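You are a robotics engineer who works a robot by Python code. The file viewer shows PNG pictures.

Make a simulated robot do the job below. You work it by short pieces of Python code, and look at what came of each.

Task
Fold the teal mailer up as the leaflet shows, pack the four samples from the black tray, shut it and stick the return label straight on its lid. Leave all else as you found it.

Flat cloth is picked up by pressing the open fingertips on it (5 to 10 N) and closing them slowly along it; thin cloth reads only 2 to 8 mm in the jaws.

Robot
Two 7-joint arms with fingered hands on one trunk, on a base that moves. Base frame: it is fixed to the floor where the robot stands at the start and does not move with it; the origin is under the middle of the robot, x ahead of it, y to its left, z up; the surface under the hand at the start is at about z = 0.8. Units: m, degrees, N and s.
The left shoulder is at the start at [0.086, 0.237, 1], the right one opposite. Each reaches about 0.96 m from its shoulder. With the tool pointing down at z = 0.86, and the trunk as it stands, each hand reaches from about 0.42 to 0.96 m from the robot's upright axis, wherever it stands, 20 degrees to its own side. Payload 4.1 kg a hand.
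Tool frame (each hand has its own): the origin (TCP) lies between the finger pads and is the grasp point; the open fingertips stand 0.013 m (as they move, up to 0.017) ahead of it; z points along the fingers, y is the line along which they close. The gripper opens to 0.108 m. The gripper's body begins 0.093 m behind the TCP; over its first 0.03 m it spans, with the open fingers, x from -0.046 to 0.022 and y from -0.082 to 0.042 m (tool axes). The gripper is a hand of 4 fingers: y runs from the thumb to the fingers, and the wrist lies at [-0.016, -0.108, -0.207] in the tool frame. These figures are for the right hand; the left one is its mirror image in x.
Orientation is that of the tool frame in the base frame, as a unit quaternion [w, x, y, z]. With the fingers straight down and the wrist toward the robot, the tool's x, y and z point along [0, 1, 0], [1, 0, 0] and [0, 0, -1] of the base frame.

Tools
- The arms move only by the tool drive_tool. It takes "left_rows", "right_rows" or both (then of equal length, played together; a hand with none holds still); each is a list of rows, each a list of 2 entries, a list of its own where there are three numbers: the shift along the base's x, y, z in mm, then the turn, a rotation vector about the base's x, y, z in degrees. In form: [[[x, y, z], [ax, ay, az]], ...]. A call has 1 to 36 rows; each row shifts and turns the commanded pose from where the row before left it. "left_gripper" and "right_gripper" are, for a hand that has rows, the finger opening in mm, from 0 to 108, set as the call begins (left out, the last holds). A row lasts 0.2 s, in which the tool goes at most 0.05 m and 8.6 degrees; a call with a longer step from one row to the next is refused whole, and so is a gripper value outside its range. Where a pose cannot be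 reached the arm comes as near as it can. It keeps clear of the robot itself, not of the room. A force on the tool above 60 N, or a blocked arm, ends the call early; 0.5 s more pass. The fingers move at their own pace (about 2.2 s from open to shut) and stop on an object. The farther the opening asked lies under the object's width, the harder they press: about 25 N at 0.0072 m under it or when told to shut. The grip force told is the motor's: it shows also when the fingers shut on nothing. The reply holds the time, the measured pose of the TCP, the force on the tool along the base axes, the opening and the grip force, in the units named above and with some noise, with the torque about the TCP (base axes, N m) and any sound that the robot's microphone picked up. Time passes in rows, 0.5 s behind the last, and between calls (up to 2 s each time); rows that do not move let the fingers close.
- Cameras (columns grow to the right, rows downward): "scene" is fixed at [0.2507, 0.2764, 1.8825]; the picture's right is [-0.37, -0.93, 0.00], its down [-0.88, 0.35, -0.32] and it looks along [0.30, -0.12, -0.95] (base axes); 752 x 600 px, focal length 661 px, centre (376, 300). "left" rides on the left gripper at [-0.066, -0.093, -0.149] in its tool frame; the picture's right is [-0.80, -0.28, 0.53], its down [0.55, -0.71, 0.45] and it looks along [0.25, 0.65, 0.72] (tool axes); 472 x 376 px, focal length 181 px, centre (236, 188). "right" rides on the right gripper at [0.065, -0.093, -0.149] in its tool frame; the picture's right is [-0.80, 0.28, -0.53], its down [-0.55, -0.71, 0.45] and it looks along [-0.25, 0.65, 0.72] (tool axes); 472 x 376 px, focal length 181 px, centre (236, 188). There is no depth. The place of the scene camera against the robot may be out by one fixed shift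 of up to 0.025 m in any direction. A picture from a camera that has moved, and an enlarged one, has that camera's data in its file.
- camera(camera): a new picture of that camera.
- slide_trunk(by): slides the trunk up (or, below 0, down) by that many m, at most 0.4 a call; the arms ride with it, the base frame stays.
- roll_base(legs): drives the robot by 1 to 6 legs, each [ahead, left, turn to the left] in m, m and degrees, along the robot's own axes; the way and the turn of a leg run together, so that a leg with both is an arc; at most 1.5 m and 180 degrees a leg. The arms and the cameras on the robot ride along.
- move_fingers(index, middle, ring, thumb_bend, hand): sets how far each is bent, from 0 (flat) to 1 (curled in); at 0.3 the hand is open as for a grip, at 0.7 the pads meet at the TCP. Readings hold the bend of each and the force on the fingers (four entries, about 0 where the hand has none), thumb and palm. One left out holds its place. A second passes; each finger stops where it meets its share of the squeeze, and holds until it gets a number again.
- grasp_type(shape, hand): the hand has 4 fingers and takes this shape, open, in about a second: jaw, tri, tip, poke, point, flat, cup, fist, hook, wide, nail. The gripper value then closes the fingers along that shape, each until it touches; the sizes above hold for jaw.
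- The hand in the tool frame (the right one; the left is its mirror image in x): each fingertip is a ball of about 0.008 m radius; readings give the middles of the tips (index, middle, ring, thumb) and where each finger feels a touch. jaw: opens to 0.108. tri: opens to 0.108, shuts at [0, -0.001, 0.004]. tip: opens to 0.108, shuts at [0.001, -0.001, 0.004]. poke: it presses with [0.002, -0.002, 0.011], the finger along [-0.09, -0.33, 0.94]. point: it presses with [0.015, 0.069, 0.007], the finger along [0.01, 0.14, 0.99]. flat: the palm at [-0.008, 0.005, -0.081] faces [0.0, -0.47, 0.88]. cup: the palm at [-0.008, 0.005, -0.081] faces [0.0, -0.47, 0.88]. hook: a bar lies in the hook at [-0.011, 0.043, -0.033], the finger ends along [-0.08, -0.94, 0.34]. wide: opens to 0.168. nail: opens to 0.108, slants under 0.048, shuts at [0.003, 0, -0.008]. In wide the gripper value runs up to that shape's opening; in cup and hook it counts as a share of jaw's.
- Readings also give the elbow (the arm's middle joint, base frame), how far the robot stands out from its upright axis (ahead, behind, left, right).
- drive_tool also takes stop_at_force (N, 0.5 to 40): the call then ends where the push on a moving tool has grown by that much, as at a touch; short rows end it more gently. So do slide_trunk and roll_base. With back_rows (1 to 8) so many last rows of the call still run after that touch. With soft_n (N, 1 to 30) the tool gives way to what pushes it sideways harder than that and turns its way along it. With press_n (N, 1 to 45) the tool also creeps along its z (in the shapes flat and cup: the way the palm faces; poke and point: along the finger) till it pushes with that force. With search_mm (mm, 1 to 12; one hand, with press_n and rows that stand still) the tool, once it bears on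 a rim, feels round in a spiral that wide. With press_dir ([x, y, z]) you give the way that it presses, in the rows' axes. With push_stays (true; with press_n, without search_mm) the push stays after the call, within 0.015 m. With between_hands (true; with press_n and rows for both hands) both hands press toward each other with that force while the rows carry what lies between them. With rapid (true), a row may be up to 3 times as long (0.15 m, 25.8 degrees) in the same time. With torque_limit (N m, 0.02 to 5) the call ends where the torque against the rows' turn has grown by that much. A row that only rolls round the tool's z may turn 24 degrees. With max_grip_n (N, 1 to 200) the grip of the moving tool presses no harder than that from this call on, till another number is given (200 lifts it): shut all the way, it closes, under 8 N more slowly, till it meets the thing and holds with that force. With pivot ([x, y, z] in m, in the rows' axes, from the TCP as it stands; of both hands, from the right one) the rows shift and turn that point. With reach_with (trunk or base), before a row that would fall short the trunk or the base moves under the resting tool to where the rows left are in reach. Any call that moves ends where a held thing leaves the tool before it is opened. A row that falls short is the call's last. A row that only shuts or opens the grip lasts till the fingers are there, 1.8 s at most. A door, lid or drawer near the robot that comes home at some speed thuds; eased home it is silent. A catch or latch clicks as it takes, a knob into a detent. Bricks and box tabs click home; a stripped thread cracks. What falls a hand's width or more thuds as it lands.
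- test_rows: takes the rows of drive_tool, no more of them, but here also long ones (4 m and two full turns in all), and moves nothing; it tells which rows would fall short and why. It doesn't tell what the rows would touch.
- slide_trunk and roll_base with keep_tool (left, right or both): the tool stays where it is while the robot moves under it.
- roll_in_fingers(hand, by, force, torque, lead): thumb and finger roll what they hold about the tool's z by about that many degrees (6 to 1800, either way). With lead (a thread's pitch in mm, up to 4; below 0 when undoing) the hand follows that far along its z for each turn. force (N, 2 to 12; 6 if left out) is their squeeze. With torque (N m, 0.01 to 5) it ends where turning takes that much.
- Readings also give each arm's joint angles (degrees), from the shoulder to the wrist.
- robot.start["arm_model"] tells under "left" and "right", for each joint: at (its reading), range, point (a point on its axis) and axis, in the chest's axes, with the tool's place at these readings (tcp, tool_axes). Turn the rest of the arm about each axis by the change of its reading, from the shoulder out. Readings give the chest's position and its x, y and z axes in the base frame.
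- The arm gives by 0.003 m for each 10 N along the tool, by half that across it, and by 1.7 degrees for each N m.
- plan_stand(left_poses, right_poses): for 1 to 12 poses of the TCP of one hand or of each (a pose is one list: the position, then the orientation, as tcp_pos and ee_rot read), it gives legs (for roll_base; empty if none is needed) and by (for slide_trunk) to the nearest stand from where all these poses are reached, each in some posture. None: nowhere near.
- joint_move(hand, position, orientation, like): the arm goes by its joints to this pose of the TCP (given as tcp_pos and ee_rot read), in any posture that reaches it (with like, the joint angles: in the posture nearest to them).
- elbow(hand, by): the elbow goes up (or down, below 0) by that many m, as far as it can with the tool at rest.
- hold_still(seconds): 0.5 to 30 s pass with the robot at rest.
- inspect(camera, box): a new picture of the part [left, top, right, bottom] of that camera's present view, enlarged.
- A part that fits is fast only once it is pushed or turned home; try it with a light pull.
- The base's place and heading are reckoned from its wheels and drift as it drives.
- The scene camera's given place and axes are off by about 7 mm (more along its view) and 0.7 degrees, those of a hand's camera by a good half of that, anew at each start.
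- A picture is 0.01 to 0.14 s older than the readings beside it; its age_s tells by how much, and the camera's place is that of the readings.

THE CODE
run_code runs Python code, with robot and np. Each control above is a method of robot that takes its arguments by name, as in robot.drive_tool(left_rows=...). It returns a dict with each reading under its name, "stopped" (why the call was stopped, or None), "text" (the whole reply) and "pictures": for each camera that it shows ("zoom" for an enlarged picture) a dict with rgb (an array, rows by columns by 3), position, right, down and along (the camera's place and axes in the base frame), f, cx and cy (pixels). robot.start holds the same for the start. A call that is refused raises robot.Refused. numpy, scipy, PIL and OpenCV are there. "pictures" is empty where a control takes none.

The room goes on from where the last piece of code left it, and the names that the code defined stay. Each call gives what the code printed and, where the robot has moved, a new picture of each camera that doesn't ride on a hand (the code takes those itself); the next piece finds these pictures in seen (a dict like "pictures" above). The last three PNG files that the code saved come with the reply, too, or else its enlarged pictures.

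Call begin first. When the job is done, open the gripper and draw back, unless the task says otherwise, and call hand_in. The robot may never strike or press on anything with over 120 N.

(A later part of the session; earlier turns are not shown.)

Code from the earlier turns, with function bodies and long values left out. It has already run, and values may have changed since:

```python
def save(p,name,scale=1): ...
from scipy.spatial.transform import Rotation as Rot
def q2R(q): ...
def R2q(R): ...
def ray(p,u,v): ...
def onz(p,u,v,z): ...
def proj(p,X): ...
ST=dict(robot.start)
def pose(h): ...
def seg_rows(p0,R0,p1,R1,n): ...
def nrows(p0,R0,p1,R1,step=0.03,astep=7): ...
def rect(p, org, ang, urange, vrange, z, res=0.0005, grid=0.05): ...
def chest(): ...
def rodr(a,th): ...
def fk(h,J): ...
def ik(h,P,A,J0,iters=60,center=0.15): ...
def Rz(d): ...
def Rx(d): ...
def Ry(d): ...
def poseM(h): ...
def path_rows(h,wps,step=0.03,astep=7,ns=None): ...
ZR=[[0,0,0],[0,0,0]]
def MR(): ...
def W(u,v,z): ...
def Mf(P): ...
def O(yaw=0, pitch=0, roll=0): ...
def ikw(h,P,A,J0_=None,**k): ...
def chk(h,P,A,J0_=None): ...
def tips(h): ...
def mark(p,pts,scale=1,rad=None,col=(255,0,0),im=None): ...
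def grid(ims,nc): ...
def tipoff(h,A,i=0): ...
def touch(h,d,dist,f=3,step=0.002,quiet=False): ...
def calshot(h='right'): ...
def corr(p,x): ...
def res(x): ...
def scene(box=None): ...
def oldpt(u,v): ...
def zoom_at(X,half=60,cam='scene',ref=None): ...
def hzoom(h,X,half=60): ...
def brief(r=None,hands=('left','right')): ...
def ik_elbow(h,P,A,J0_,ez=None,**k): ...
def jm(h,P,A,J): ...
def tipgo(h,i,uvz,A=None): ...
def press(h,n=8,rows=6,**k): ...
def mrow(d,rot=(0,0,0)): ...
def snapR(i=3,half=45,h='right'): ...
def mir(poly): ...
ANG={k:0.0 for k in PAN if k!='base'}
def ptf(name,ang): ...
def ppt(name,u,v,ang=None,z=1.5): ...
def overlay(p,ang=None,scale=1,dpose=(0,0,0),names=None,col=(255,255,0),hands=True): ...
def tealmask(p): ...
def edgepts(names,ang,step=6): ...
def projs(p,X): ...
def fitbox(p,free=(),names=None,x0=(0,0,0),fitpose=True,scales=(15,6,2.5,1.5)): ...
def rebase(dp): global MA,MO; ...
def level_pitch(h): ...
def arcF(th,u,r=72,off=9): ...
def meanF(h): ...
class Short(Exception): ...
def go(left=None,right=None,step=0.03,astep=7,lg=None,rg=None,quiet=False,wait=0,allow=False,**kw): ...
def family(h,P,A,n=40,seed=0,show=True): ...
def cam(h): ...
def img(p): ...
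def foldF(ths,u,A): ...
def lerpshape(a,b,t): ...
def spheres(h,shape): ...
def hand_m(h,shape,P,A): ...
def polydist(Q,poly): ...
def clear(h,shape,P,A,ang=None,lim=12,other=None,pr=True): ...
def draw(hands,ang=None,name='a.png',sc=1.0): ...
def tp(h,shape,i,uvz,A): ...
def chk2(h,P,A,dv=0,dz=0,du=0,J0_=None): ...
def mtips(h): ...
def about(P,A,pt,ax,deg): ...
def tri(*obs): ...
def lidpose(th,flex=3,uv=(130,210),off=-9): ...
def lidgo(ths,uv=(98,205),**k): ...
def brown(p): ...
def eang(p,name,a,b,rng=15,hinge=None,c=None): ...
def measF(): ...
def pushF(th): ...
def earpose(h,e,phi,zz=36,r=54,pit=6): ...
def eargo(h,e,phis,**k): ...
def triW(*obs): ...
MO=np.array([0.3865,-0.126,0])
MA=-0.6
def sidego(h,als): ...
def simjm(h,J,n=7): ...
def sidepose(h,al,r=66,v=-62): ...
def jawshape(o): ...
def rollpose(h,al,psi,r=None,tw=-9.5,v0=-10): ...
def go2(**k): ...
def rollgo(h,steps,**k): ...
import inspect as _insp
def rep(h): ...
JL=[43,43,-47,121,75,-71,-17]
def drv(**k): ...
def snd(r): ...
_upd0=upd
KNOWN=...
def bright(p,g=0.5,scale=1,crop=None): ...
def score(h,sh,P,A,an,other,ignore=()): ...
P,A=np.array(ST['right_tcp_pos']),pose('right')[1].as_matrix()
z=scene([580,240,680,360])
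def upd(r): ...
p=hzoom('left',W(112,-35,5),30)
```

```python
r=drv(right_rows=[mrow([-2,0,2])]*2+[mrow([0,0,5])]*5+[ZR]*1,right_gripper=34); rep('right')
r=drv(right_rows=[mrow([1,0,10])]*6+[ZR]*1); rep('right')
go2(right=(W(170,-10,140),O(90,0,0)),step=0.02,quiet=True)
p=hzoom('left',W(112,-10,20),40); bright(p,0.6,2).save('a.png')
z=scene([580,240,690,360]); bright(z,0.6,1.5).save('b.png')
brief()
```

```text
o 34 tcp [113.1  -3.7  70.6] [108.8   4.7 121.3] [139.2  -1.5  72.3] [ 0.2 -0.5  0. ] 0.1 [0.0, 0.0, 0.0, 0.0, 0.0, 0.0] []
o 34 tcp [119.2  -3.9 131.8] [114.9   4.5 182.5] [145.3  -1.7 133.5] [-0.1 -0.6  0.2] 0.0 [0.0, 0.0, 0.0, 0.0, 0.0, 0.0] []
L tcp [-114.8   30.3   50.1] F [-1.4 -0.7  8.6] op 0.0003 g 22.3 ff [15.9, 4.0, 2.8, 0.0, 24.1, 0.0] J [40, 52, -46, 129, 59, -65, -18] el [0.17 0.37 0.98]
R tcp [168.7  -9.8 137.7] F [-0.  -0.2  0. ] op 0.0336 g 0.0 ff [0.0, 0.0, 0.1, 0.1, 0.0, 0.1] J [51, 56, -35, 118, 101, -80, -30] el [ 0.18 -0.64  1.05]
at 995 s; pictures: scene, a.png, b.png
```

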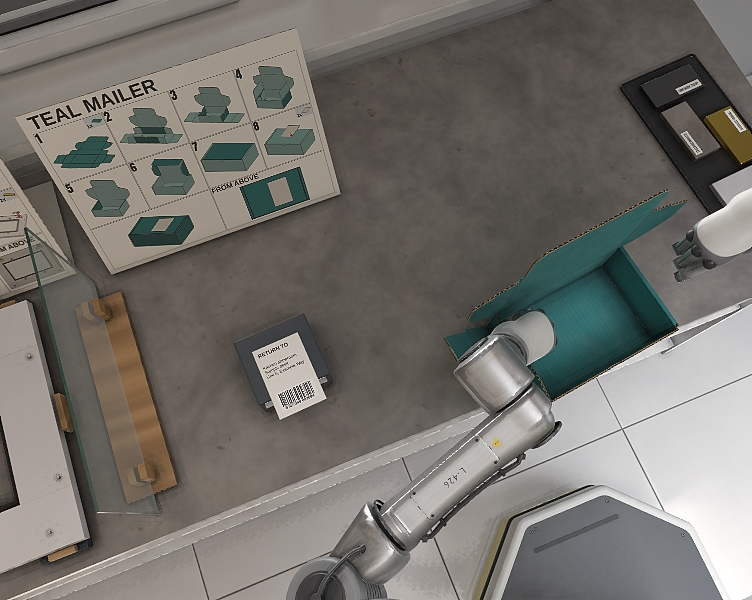

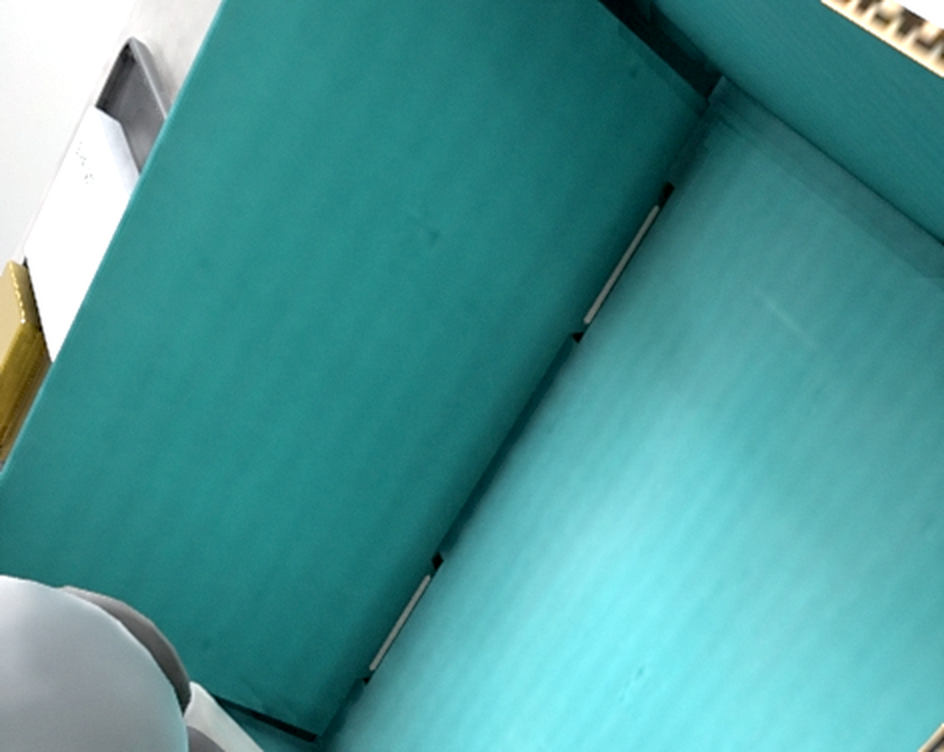

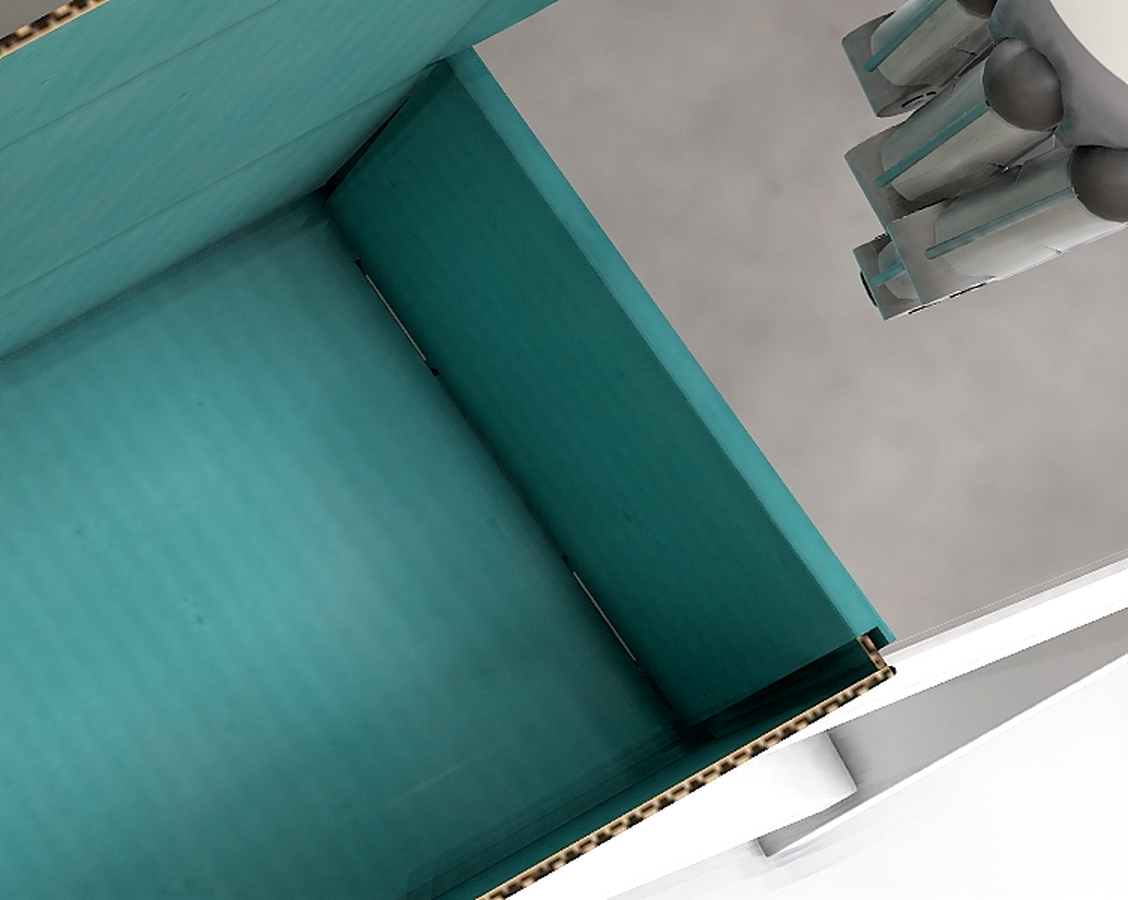

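```python
print([k for k in ST if not k.startswith(('left_','right_'))]); print({k:ST[k] for k in ST if any(w in k.lower() for w in ('sound','heard','mic','click'))})
print([k for k in ST if k.startswith('right_')])
z=scene([70,160,210,250]); save(z,'a.png',1.5)
```

```text
['stopped', 'text', 'time', 'trunk travel left (down, up)', 'robot x, y, heading', 'stands out', 'chest position', 'chest axes', 'pictures', 'arm_model', "right joints allow a turn about the tool's z of", "left joints allow a turn about the tool's z of", 'stopped in row 20 (right hand)', 'left hand out of reach, approached as far as the arm can', 'stopped in row 5 (left hand)', 'stopped in row 16 (right hand)', 'stopped in row 13 (right hand)', 'stopped in row 9 (left hand)', 'stopped in row 13 (left hand)', 'stopped in row 3 (left hand)', 'stopped in row 12 (left hand)', 'stopped in row 12 (right hand)', 'stopped in row 7 (left hand)', 'right hand out of reach, approached as far as the arm can', 'stopped in row 7 (right hand)', 'stopped in row 6 (right hand)', 'stopped in row 8 (left hand)', 'stopped in row 2 (right hand)', 'stopped in row 4 (right hand)', 'stopped in row 9 (right hand)', 'stopped in row 10 (right hand)', 'stopped in row 5 (right hand)']
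{}
['right_tcp_pos', 'right_ee_rot', 'right_contact_force', 'right_torque', 'right_opening', 'right_gripper_force', 'right_shape', 'right_bend', 'right_finger forces', 'right_fingertips', 'right_joint angles', 'right_elbow', 'right_still pressing with']
at 995 s; pictures: a.png
```

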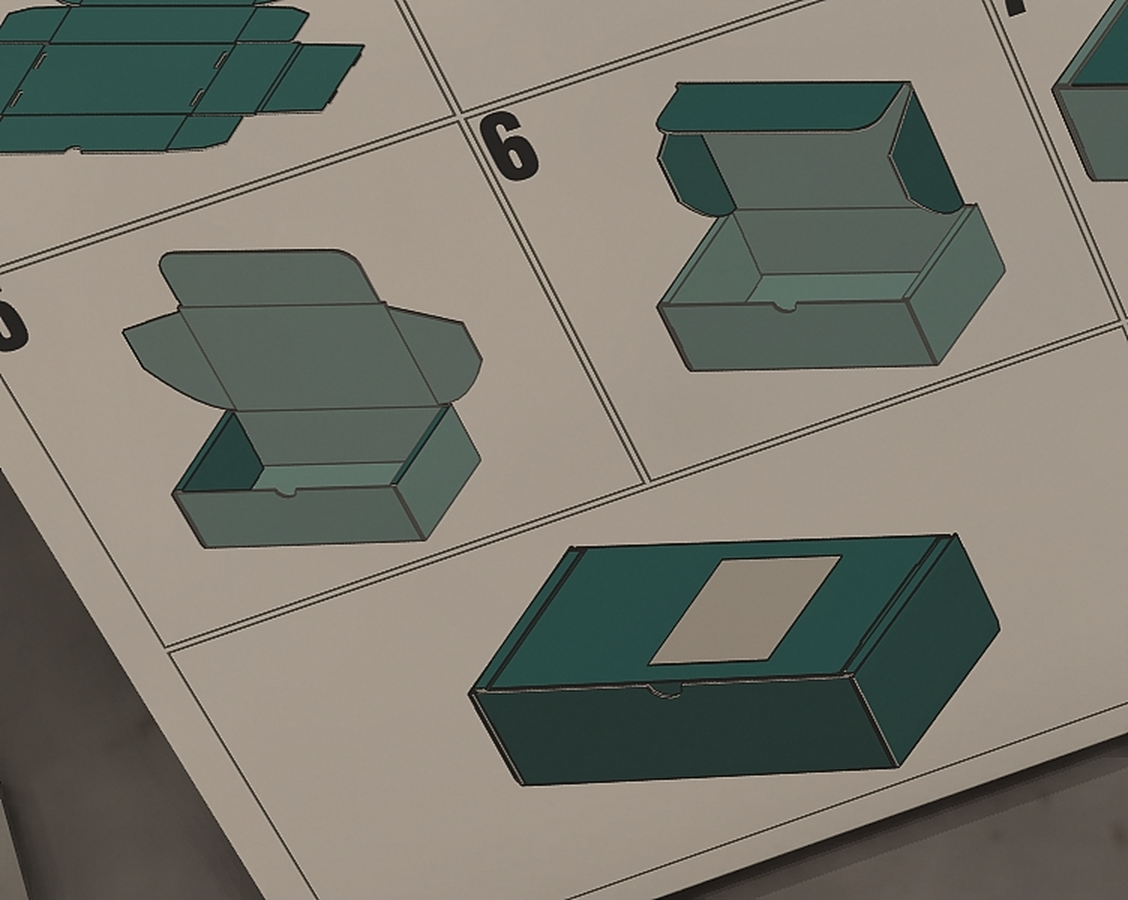

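```python
ANG.update(Rr=88,Ir=90,Sr=90,B=89,L=1,Wr=8)
z=scene([360,120,752,470])
x=fitbox(z,free=['F','B','Sl'],x0=(0,0,0),scales=(3,2,1.5)); print(x.round(1))
overlay(z,dict(zip(['F','B','Sl'],x[3:])),1.5,x[:3]).save('c.png')
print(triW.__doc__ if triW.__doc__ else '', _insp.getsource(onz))
```

```text
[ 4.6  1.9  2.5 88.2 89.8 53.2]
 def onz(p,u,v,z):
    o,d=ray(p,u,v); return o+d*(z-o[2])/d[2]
at 995 s; pictures: c.png
```

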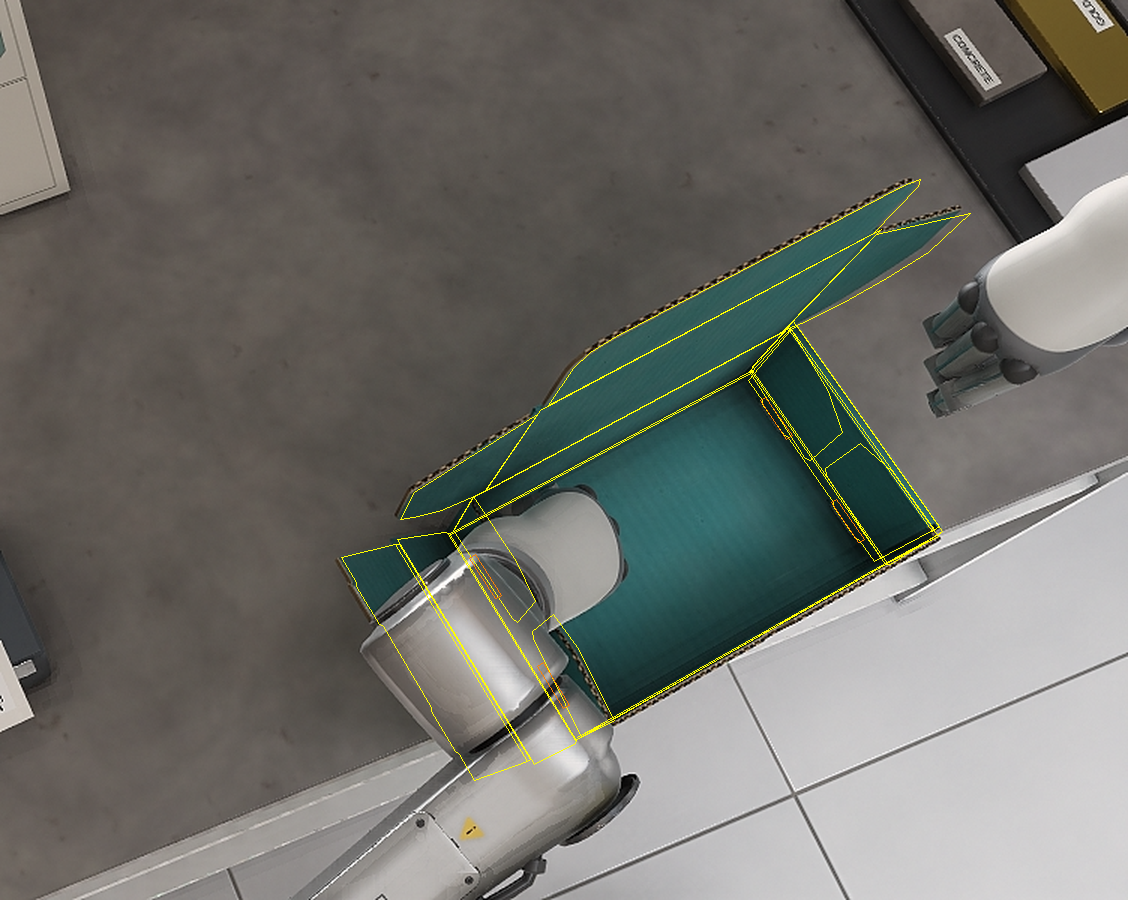

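```python
rebase((3.5,2,2.5)); ANG.update(F=88,B=89.5,Sl=53,Wr=4)
r=upd(robot.grasp_type(shape='jaw',hand='right'))
A=O(90,0,0)
go2(right=(W(117.5,-8,125),A),rg=40,step=0.02,wait=3,quiet=True)
go2(right=(W(117.5,-8,52),A),step=0.01,stop_at_force=4,wait=1)
r=drv(right_rows=[ZR]*8,right_gripper=0,max_grip_n=14); rep('right')
r=drv(left_rows=[mrow([0,0,1])]*3+[ZR]*2); brief(r)
def carry(hs,newMO,newMA,step=0.008,dz=0,**k):
    global MO,MA
    Rd=Rz(newMA-MA); T={}
    for h in hs:
        P,A=np.array(ST[h+'_tcp_pos']),pose(h)[1].as_matrix()
        T[h]=(np.r_[newMO[:2],dz]+Rd@(P-MO*[1,1,0]),Rd@A)
    n=max(nrows(*pose(h),T[h][0],Rot.from_matrix(T[h][1]),step,2) for h in hs)
    rows={h+'_rows':path_rows(h,[T[h]],ns=[n])+[ZR]*2 for h in hs}
    r=upd(robot.drive_tool(**rows,**k))
    if not r['stopped']: MO=np.r_[newMO[:2],0.]; MA=newMA
    brief(r); return r
print(MO,MA)
r=carry(('left','right'),np.array([0.447,-0.118]),0.0)
save(scene([360,120,752,470]),'a.png')
```

```text
frame [ 0.396  -0.1299  0.    ] 6.665752673644299
R tcp [117.   -8.5  52.6] F [-0.2  0.4 -0.4] op 0.0391 g 0.1 ff [0.0, 0.1, 0.0, 0.1, 0.0, 0.0] J [48, 48, -42, 114, 91, -76, -34] el [ 0.2 -0.6  1. ]
o 8 tcp [116.7  -8.4  52.5] [102.9   1.8  49.3] [124.4  -8.8  49.9] [-1.6  0.8 -0.6] 14.2 [8.1, 2.0, 1.9, 0.0, 10.9, 0.0] []
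L tcp [-115.6   32.5   48.9] F [1.1 0.  2.5] op 0.0003 g 21.5 ff [10.2, 5.9, 3.1, 0.0, 17.8, 0.0] J [40, 52, -46, 129, 58, -65, -18] el [0.17 0.37 0.98]
R tcp [116.8  -8.2  52.5] F [-1.1  0.3 -0.3] op 0.0068 g 14.0 ff [8.1, 2.0, 2.0, 0.1, 11.1, 0.0] J [48, 48, -42, 114, 91, -76, -34] el [ 0.2 -0.6  1. ]
[ 0.396  -0.1299  0.    ] 6.665752673644299
L tcp [-116.6   33.9   49.5] F [ 1.7 -0.7  0.2] op 0.0002 g 22.6 ff [8.1, 6.8, 3.3, 0.0, 15.8, 0.0] J [46, 51, -46, 115, 72, -62, -35] el [0.2  0.35 1.  ]
R tcp [118.4  -7.2  51.3] F [-1.7  0.1 -0. ] op 0.0069 g 14.1 ff [8.3, 2.1, 2.0, 0.0, 10.9, 0.0] J [50, 45, -43, 108, 88, -74, -30] el [ 0.21 -0.58  1.  ]
at 1010 s; pictures: scene, a.png
```

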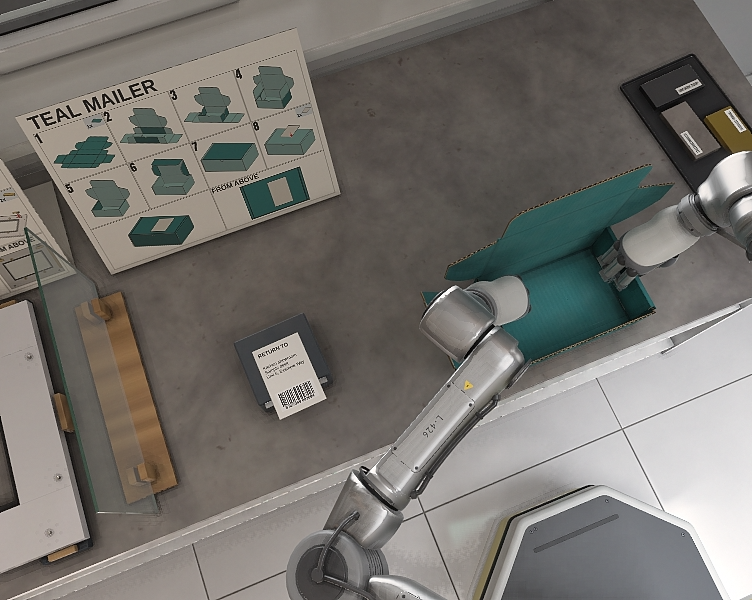

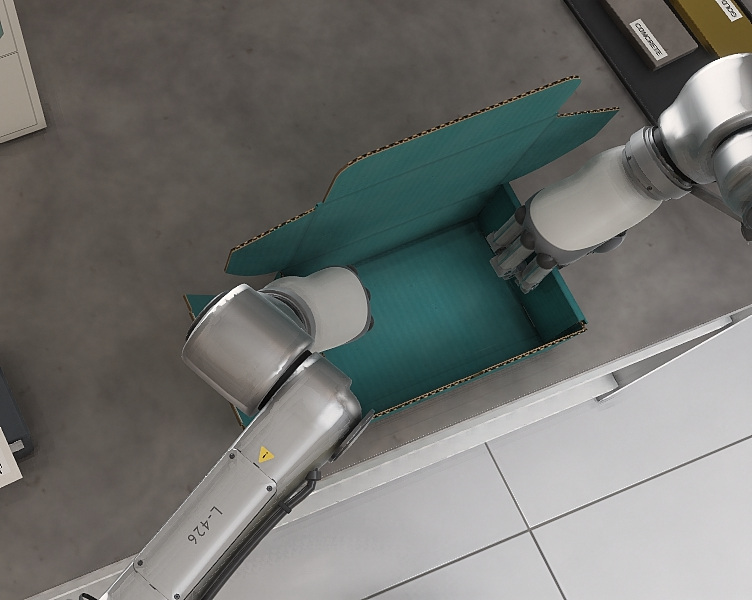

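```python
r=drv(right_rows=[ZR]*5,right_gripper=45,max_grip_n=25)
A=O(90,2,0)
go2(right=[(W(117,-8,110),A),(W(50,-12,110),A),(W(50,-12,30),A)],step=0.02,quiet=True)
touch('right',[0,0,-1],0.025,f=4)
r=drv(right_rows=[ZR]*6,press_n=18,push_stays=True,press_dir=[0,0,-1]); brief(r,('right',))
r=drv(left_rows=[ZR]*4,left_gripper=26)
A=O(-90,-2,12)
go2(left=[(W(-116,22,120),A),(W(-125,0,200),O(-90,10,0)),(W(-270,-10,200),O(-90,35,0))],step=0.02)
z=scene([330,100,722,450])
x=fitbox(z,free=['F','B','Sl','EBl','EFl'],x0=(0,0,0),scales=(4,2,1.5)); print(x.round(1))
overlay(z,dict(zip(['F','B','Sl','EBl','EFl'],x[3:])),1.5,x[:3]).save('c.png')
```

```text
STOPPED: stopped in row 11 (right hand): the force on the tool changed by as much as was asked; the commanded pose now 
R tcp [ 49.5 -12.8  16.4] F [-0.5 -0.6  0.6] op 0.0465 g 0.0 ff [0.0, 0.0, 0.0, 0.1, 0.8, 0.0] J [50, 37, -48, 106, 80, -69, -26] el [ 0.22 -0.54  0.97]
R tcp [ 48.9 -12.3  15.9] F [ 1.1 -1.1 15.9] op 0.045 g 0.1 ff [0.0, 0.0, 0.0, 0.1, 17.8, 0.1] J [50, 37, -48, 106, 80, -70, -26] el [ 0.23 -0.54  0.97]
L tcp [-268.9   -9.9  201.5] F [-0.6  0.4  0.5] op 0.0281 g 0.1 ff [0.0, 0.0, 0.1, 0.1, 0.0, 0.0] J [35, 62, -9, 94, 133, -80, -58] el [0.12 0.42 1.03]
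[-2.1  1.3  0.2 87.1 90.3 54.  91.7 95.6]
at 1027 s; pictures: scene, c.png
```

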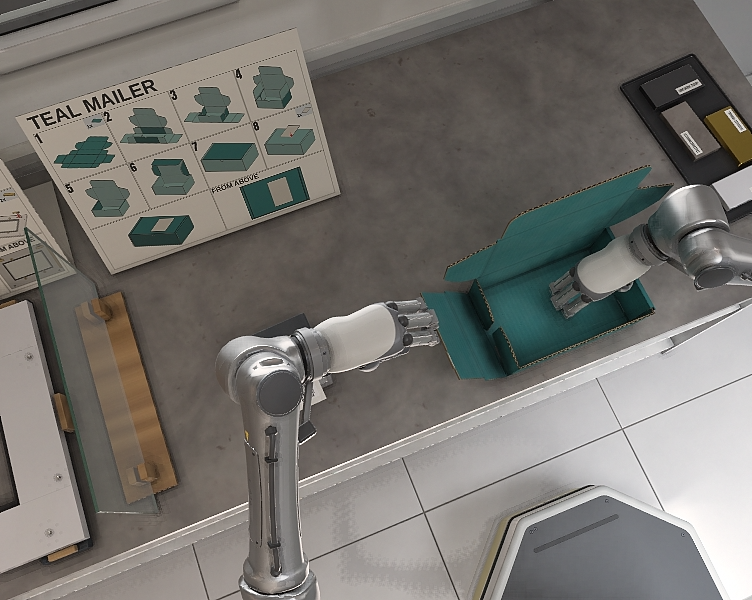

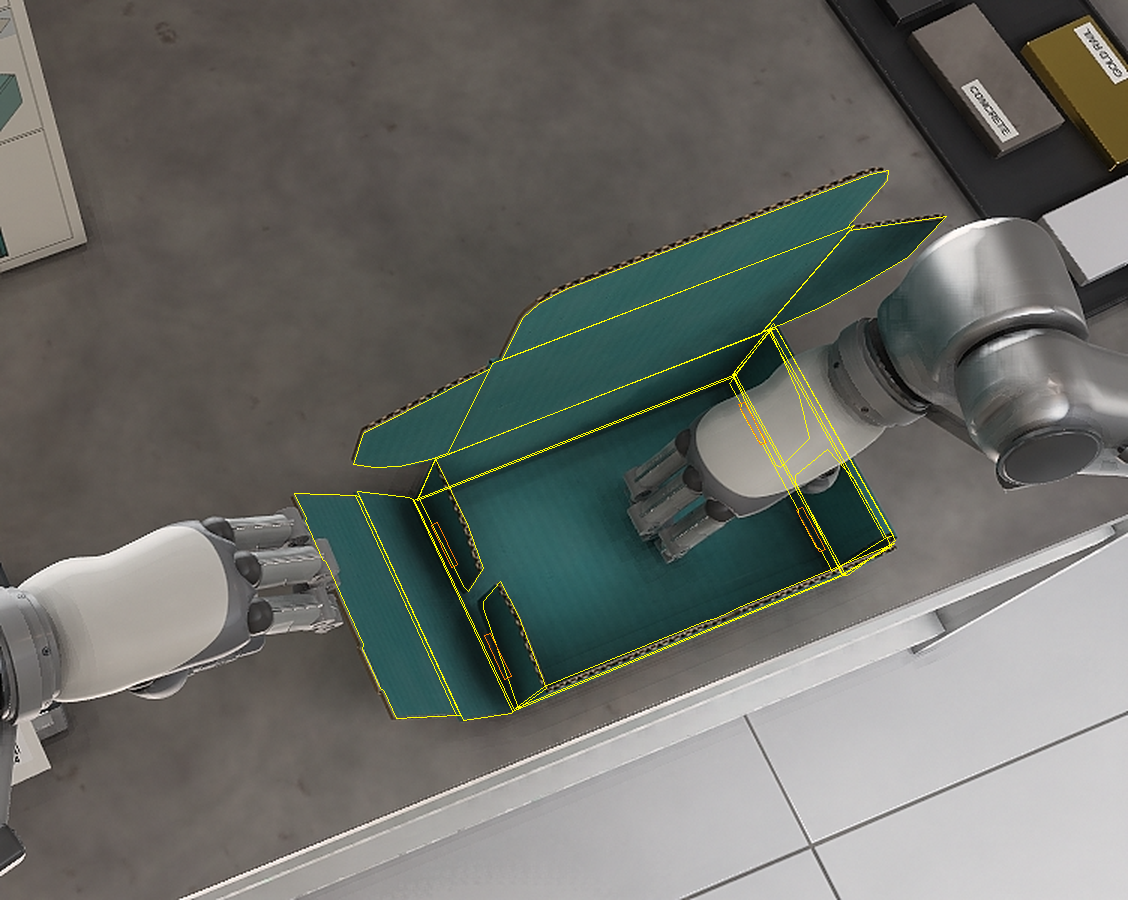

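```python
rebase((-2.1,1.3,0.2)); ANG.update(F=87.1,B=90,Sl=54,EBl=91.7,EFl=95.6)
def disp_clear(h,sh,P,A):
    C,R,lab=hand_m(h,sh,P,A); X=np.array([W(*c) for c in C])*1000
    lo=np.array([422,270,0]); hi=np.array([585,405,898]); d=np.linalg.norm(np.maximum(0,np.maximum(lo-X,X-hi)),axis=1)-R; i=d.argmin(); return round(d[i]),lab[i]
PR,AR=np.array(ST['right_tcp_pos']),pose('right')[1].as_matrix()
for al,psi in [(46,0),(55,3),(65,8),(75,12),(85,16),(90,22),(90,35),(90,48),(90,60),(90,75),(90,90),(90,110),(90,135),(90,160)]:
    T,o,an=rollpose('left',al,psi)
    res=clear('left',jawshape(o),*T,an,lim=6,other=('right',jawshape(45),PR,AR),pr=False)
    J,err,mg,pts=ikw('left',*T,JL)
    print(al,psi,Mf(T[0]).round(),round(o),res,disp_clear('left',jawshape(o),*T),J.round().astype(int).tolist(),'%.3f'%err,round(mg))
```

```text
frame [ 0.4483 -0.1159  0.    ] 0.2
46 0 [-250.  -10.   73.] 55 {'Il:itip': 0, 'Il:r': -9, 'Il:m': -9, 'Il:mtip': 0, 'Il:i': -2, 'Il:rtip': 0, 'other:mtip/m': 206} (-48, 'wristtip') [24, 35, 9, 76, 127, -95, -72] 0.000 20
55 3 [-234.  -10.   88.] 62 {'Il:itip': 0, 'Il:r': -4, 'Il:m': -9, 'Il:mtip': 0, 'Il:i': 1, 'Il:rtip': 1, 'other:mtip/m': 190} (-35, 'wristtip') [24, 35, 9, 81, 126, -93, -69] 0.000 22
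65 8 [-214.  -10.  100.] 78 {'Il:itip': 0, 'Il:r': 2, 'Il:m': -3, 'Il:mtip': 0, 'Il:i': 2, 'Il:rtip': 2, 'other:mtip/m': 167} (-10, 'wristtip') [24, 35, 7, 87, 124, -89, -65] 0.000 26
75 12 [-192.  -10.  105.] 93 {'Il:itip': 0, 'Il:r': 4, 'Il:m': 0, 'Il:mtip': 0, 'Il:i': 3, 'Il:rtip': 3, 'other:mtip/m': 141} (8, 'wristtip') [25, 36, 4, 91, 121, -86, -63] 0.000 29
85 16 [-169.  -10.  105.] 108 {'Il:itip': 0, 'Il:r': 6, 'Il:m': 2, 'Il:mtip': 0, 'Il:i': 4, 'Il:rtip': 3, 'other:mtip/m': 113} (21, 'wrist') [26, 36, 1, 94, 118, -83, -60] 0.000 32
90 22 [-151.  -10.  105.] 108 {'Il:itip': 0, 'Il:m': 3, 'Il:mtip': 0, 'Il:i': 5, 'Il:rtip': 4, 'other:mtip/m': 94} (28, 'wrist') [26, 36, -1, 97, 116, -81, -58] 0.000 34
90 35 [-139.  -10.  102.] 108 {'Il:itip': 0, 'Il:m': 4, 'Il:mtip': 0, 'Il:i': 5, 'Il:rtip': 4, 'other:mtip/m': 80} (31, 'wrist') [27, 35, -3, 98, 115, -79, -58] 0.000 36
90 48 [-128.  -10.   96.] 108 {'Il:itip': 0, 'Il:m': 5, 'Il:mtip': 0, 'Il:i': 5, 'Il:rtip': 4, 'other:mtip/m': 66} (32, 'wristtip') [27, 35, -5, 99, 113, -77, -57] 0.000 38
90 60 [-120.  -10.   89.] 108 {'Il:itip': 0, 'Il:m': 6, 'Il:mtip': 0, 'Il:i': 5, 'Il:rtip': 4, 'other:mtip/m': 55} (40, 'wristtip') [28, 37, -8, 100, 111, -76, -56] 0.000 39
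90 75 [-105.  -10.   85.] 88 {'Il:itip': 0, 'Il:m': 6, 'Il:mtip': 0, 'Il:i': 4, 'Il:rtip': 4, 'other:mtip/m': 44} (59, 'wristtip') [29, 38, -12, 102, 108, -73, -53] 0.000 42
90 90 [-95. -10.  77.] 72 {'Sl:ttip': 2, 'Sl:t': 5, 'Il:itip': 0, 'Il:m': 6, 'Il:mtip': 0, 'Il:i': 4, 'Il:rtip': 4, 'other:m/m': 35} (77, 'wristtip') [32, 40, -17, 103, 106, -70, -50] 0.000 41
90 110 [-95. -10.  66.] 63 {'Sl:ttip': 1, 'Sl:t': 4, 'Il:itip': 0, 'Il:m': 6, 'Il:mtip': 0, 'Il:i': 4, 'Il:rtip': 3, 'other:m/m': 26} (122, 'wristtip') [39, 47, -30, 107, 101, -66, -43] 0.000 37
90 135 [-99. -10.  51.] 48 {'Sl:ttip': 1, 'Sl:t': 3, 'Il:itip': 0, 'Il:m': 6, 'Il:mtip': 0, 'Il:i': 4, 'Il:rtip': 3, 'other:m/m': 25} (161, 'wristtip') [48, 52, -44, 109, 96, -63, -36] 0.000 35
90 160 [-108.  -10.   38.] 28 {'Sl:ttip': 1, 'Sl:t': 3, 'Il:itip': 0, 'Il:m': 6, 'Il:mtip': 0, 'Il:i': 3, 'Il:rtip': 2, 'other:m/m': 28} (179, 'wrist') [54, 54, -53, 109, 93, -63, -32] 0.000 35
at 1027 s; pictures: none, as the robot has not moved
```

```python
def rollpose2(h,al,psi,r,p,o,v0=-10):
    s=1 if h=='right' else -1; n='r' if s>0 else 'l'
    an={**ANG,'S'+n:al,'R'+n:psi/2,'I'+n:psi/2}
    X=ppt('I'+n,s*(208.5+r),0,an,z=-7.5); w=120.5-s*X[0]; zz=X[2]
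    cp,sp=np.cos(np.radians(p)),np.sin(np.radians(p)); sp_=o+15
    wc=w-(sp_/2*cp+4*sp); zc=zz-(sp_/2*sp-4*cp)
    return (W(s*(120.5-wc),v0,zc),O(s*90,p,0)),o,an
for al,psi,r_,p_,o_ in [(48,0,72,34,90),(55,3,72,35,90),(65,8,70,37,100),(75,12,66,42,108),(85,16,60,45,108),(90,22,58,46,108)]:
    T,o,an=rollpose2('left',al,psi,r_,p_,o_)
    res=clear('left',jawshape(o),*T,an,lim=6,other=('right',jawshape(45),PR,AR),pr=False)
    J,err,mg,pts=ikw('left',*T,JL)
    print(al,psi,Mf(T[0]).round(),round(o),res,disp_clear('left',jawshape(o),*T),J.round().astype(int).tolist(),'%.3f'%err,round(mg), pts[3].round(2))
T,o,an=rollpose2('left',48,0,72,34,90)
for d in [(-25,0,0),(-30,0,40),(-20,0,80)]:
    P=T[0]+MR()@np.array(d)/1000; print(d,clear('left',jawshape(90),P,T[1],{},lim=15,pr=False),disp_clear('left',jawshape(90),P,T[1]))
```

```text
48 0 [-280.  -10.   88.] 90 {'Il:itip': 0, 'Il:r': -5, 'Il:m': -9, 'Il:mtip': 0, 'Il:i': -2, 'Il:rtip': -1, 'other:mtip/m': 214} (25, 't') [27, 51, -4, 88, 122, -87, -66] 0.000 28 [0.11 0.39 0.95]
55 3 [-262.  -10.  103.] 90 {'Il:itip': 0, 'Il:r': -3, 'Il:m': -7, 'Il:mtip': 0, 'Il:i': 0, 'Il:rtip': 0, 'other:mtip/m': 200} (47, 't') [28, 50, -3, 91, 121, -86, -63] 0.000 29 [0.12 0.38 0.95]
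65 8 [-235.  -10.  114.] 100 {'Il:itip': 0, 'Il:r': 0, 'Il:m': -4, 'Il:mtip': 0, 'Il:i': 2, 'Il:rtip': 1, 'other:mtip/m': 172} (63, 'wrist') [28, 47, -2, 93, 120, -85, -60] 0.000 30 [0.12 0.37 0.93]
75 12 [-203.  -10.  114.] 108 {'Il:itip': 0, 'Il:r': 3, 'Il:m': 0, 'Il:mtip': 0, 'Il:i': 3, 'Il:rtip': 2, 'other:mtip/m': 143} (48, 'wrist') [27, 42, 0, 94, 119, -84, -59] 0.000 31 [0.12 0.35 0.91]
85 16 [-171.  -10.  109.] 108 {'Il:itip': 0, 'Il:r': 5, 'Il:m': 2, 'Il:mtip': 0, 'Il:i': 4, 'Il:rtip': 3, 'other:mtip/m': 113} (35, 'wrist') [26, 38, 0, 96, 118, -82, -59] 0.000 33 [0.12 0.33 0.89]
90 22 [-152.  -10.  105.] 108 {'Il:itip': 0, 'Il:m': 3, 'Il:mtip': 0, 'Il:i': 5, 'Il:rtip': 4, 'other:mtip/m': 94} (28, 'wrist') [26, 36, -1, 97, 116, -81, -58] 0.000 34 [0.12 0.31 0.88]
(-25, 0, 0) {} (3, 't')
(-30, 0, 40) {} (19, 't')
(-20, 0, 80) {} (51, 'ttip')
at 1027 s; pictures: none, as the robot has not moved
```

```python
A=O(-90,35,0)
go2(left=[(W(-290,-10,190),A)],lg=90,step=0.02,wait=4,quiet=True,max_grip_n=25)
go2(left=[(W(-287,-10,104),A)],step=0.012,quiet=True,stop_at_force=4)
for al,psi,r_,p_,o_ in [(55,3,72,35,90),(65,8,70,37,100),(75,12,66,42,108),(85,16,60,45,108),(90,22,58,46,108)]:
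    T,o,an=rollpose2('left',al,psi,r_,p_,o_)
    go2(left=T,lg=o,step=0.006,astep=3,wait=2,quiet=True); print(al,psi,end=' '); rep('left')
rollgo('left',[(90,35),(90,48)])
z=scene([390,230,590,400]); save(z,'a.png')
save(hzoom('left',W(-120,-70,80),60),'b.png',1.5)
save(hzoom('right',W(-115,-10,60),50),'c.png',1.5)
```

```text
55 3 o 92 tcp [-261.8  -10.1  104.9] [-216.1    0.2  131.1] [-303.3   -3.7   71.9] [-0.3 -0.8  0.2] 0.0 [0.2, 0.1, 0.1, 0.1, 0.0, 0.0] []
65 8 o 101 tcp [-235.   -10.8  114.6] [-186.3   -0.7  146.4] [-278.9   -3.2   78.2] [-0.8  0.4 -0.3] 0.1 [0.1, 0.0, 0.0, 0.0, 0.1, 0.0] []
75 12 o 106 tcp [-202.   -10.2  112.3] [-153.7    0.6  150.3] [-246.4   -3.1   70. ] [-0.1  0.2 -0.3] 0.0 [0.4, 0.0, 0.0, 0.0, 0.0, 0.1] []
85 16 o 106 tcp [-170.6   -9.4  109.3] [-123.6    0.4  149.1] [-212.9   -1.5   65.1] [-0.9  0.   0.4] 0.0 [0.1, 0.7, 0.0, 0.1, 0.0, 0.0] []
90 22 o 106 tcp [-152.4   -9.4  105.9] [-106.6   -0.3  148.7] [-193.8   -1.7   60.8] [-1.4  0.1 -0.3] 0.1 [0.0, 1.2, 0.0, 0.0, 0.0, 0.1] []
90 35 o 108/105 [-92.   -0.4 144. ] [-180.4   -3.4   58.2] [-1.3  1.   0.4] [0.0, 1.4, 0.1, 0.0, 0.0, 0.0] []
90 48 o 108/106 [-80.    1.5 134.9] [-171.4   -0.5   52.5] [-1.6 -0.6  1.3] [0.0, 1.8, 0.0, 0.0, 0.1, 0.1] []
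at 1045 s; pictures: scene, a.png, b.png, c.png
```

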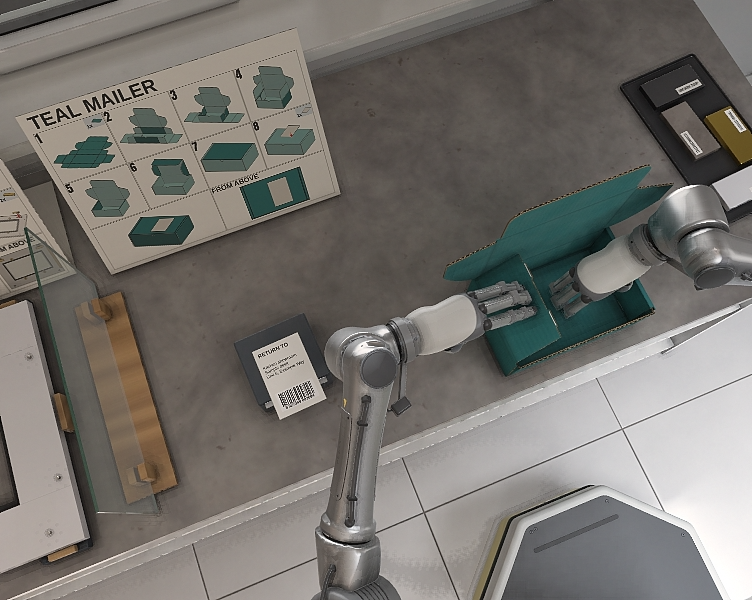

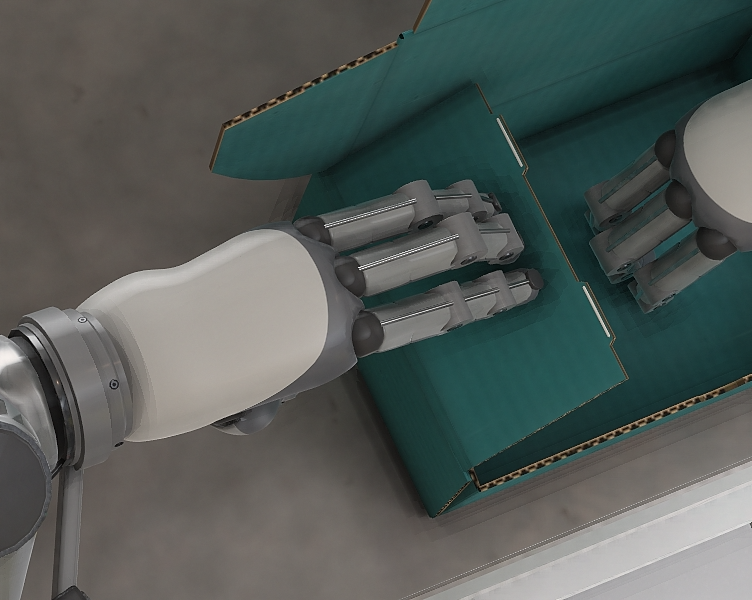

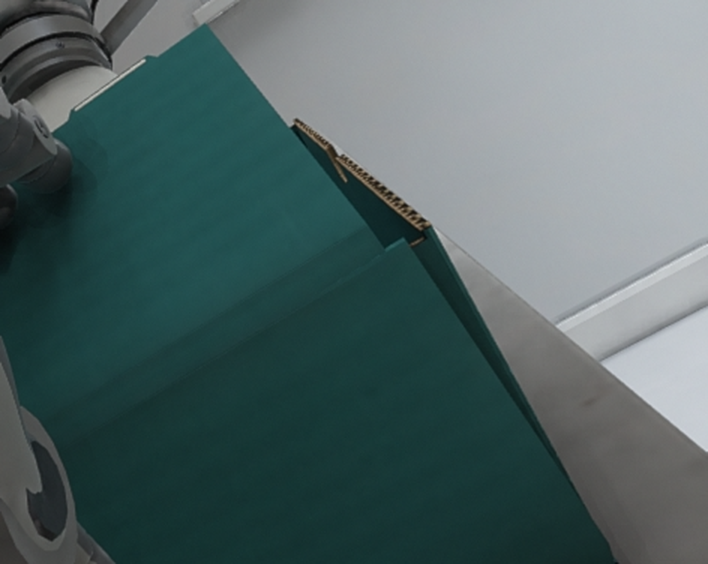

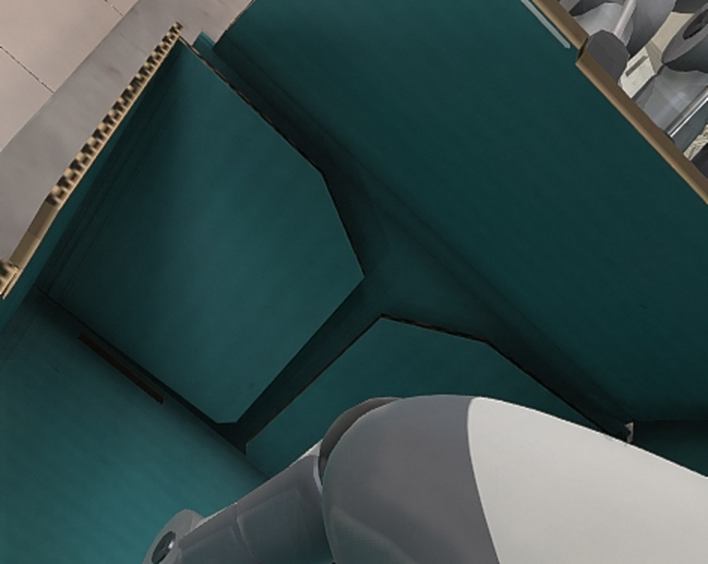

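```python
for psi,r_ in [(60,48),(72,38),(85,32),(100,32)]:
    T,o,an=rollpose('left',90,psi,r=r_); print(clear('left',jawshape(o),*T,an,lim=1,other=('right',jawshape(45),PR,AR),pr=False))
    rollgo('left',[(90,psi)],r=r_)
z=scene([390,230,590,400]); save(z,'a.png')
save(hzoom('left',W(-120,-70,80),40),'b.png',1.5)
save(hzoom('right',W(-115,-10,60),50),'c.png',1.5)
```

```text
{'Il:itip': 0, 'Il:mtip': 0, 'other:mtip/m': 64}
90 60 o 97/99 [-80.1  -1.6 122. ] [-166.7   -5.3   49.5] [-0.7  0.2  1.5] [0.1, 1.3, 0.0, 0.0, 0.0, 0.0] []
{'Il:itip': 0, 'Il:mtip': 0, 'other:m/m': 65}
90 72 o 67/65 [-84.1  -0.7 109. ] [-149.1   -7.1   60.3] [-1.4 -0.3  1.5] [0.1, 2.0, 0.1, 0.0, 0.0, 0.1] []
{'Il:itip': 0, 'Il:mtip': 0, 'other:m/m': 61}
90 85 o 39/33 [-88.5   1.3  97.1] [-129.1   -7.8   73.2] [-3.9 -0.5  3.6] [2.0, 0.0, 0.0, 0.0, 3.7, 0.1] []
{'Il:itip': 0, 'Il:mtip': 0, 'other:m/m': 54}
90 100 o 37/36 [-82.9  -0.5  90.5] [-130.9   -8.1   68.6] [-1.   0.6  2.5] [2.2, 0.2, 0.1, 0.0, 1.1, 0.1] []
at 1055 s; pictures: scene, a.png, b.png, c.png
```

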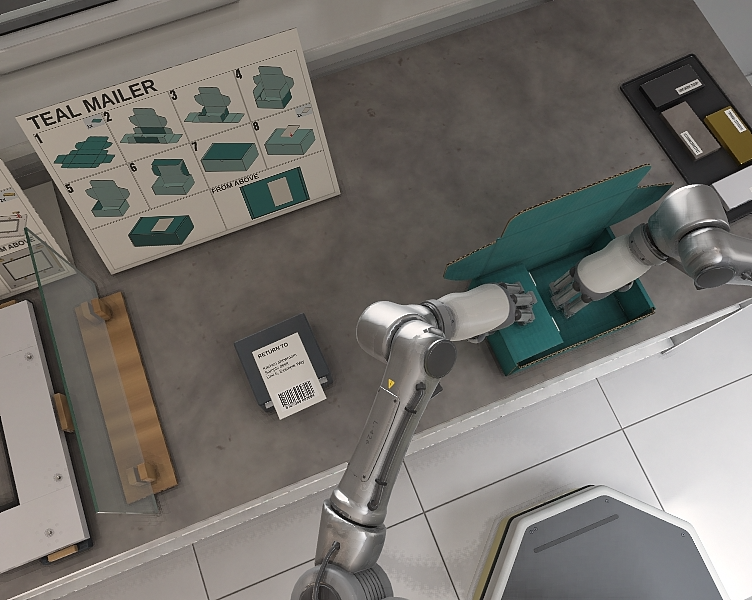

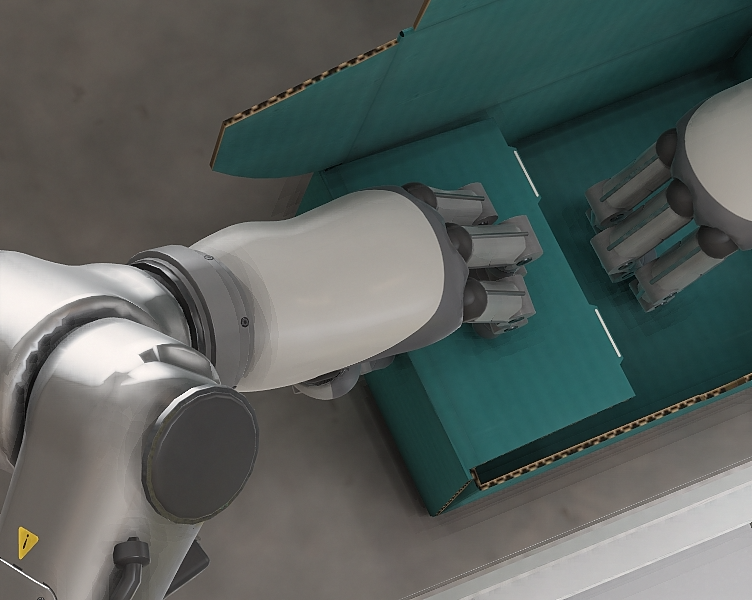

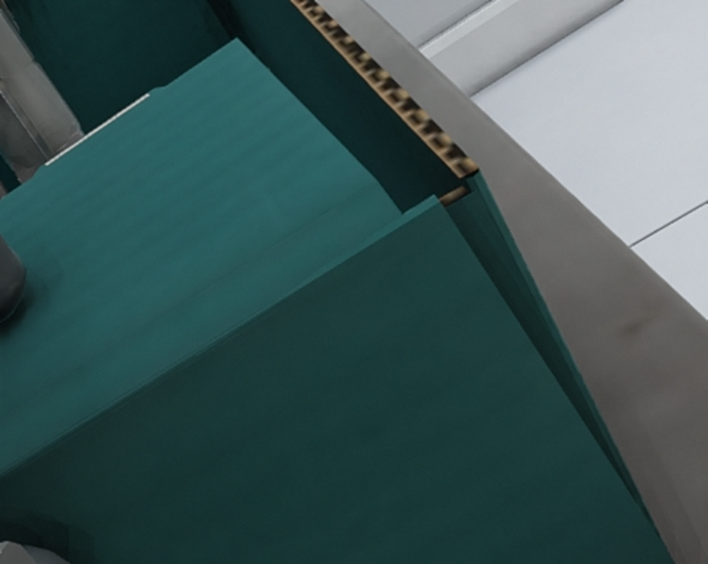

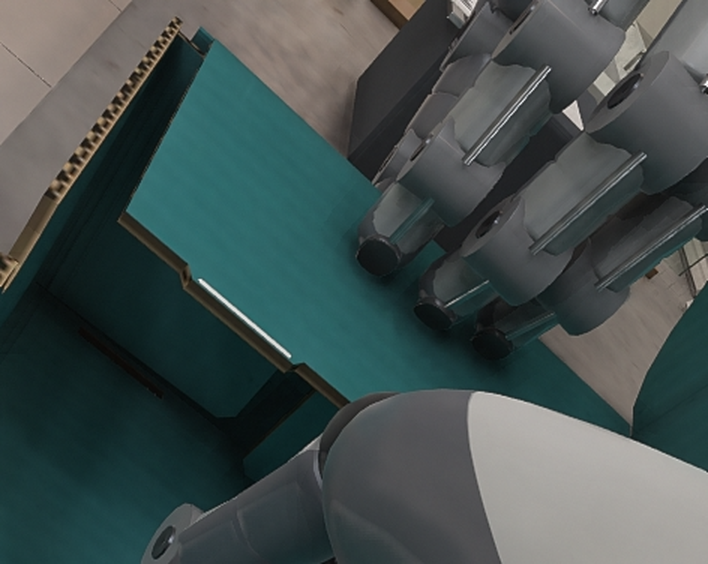

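```python
for psi,r_ in [(115,40),(130,46),(145,52),(156,55)]:
    rollgo('left',[(90,psi)],r=r_)
    if sum(ST['left_finger forces'][:3])>7: break
z=scene([390,230,590,400]); save(z,'a.png')
save(hzoom('left',W(-120,-70,80),40),'b.png',1.5)
save(hzoom('right',W(-105,-10,30),45),'c.png',1.5)
```

```text
90 115 o 42/43 [-73.1   0.4  79.2] [-130.1   -7.7   62. ] [-0.7  1.2  2.8] [0.3, 1.4, 0.1, 0.0, 1.2, 0.0] []
90 130 o 42/42 [-71.9  -1.5  63.1] [-130.8   -8.4   53.6] [-0.9  0.   1.6] [0.4, 0.9, 0.0, 0.0, 1.9, 0.0] []
90 145 o 38/35 [-78.7   0.9  46.1] [-128.6   -6.8   42.3] [-2.1 -0.5 -0.1] [1.4, 0.6, 0.3, 0.0, 4.7, 0.0] []
90 156 o 31/29 [-86.5   0.3  38.9] [-129.7   -7.9   38.7] [-4.3  1.1  0.8] [2.0, 0.7, 0.0, 0.1, 7.0, 0.0] []
at 1063 s; pictures: scene, a.png, b.png, c.png
```

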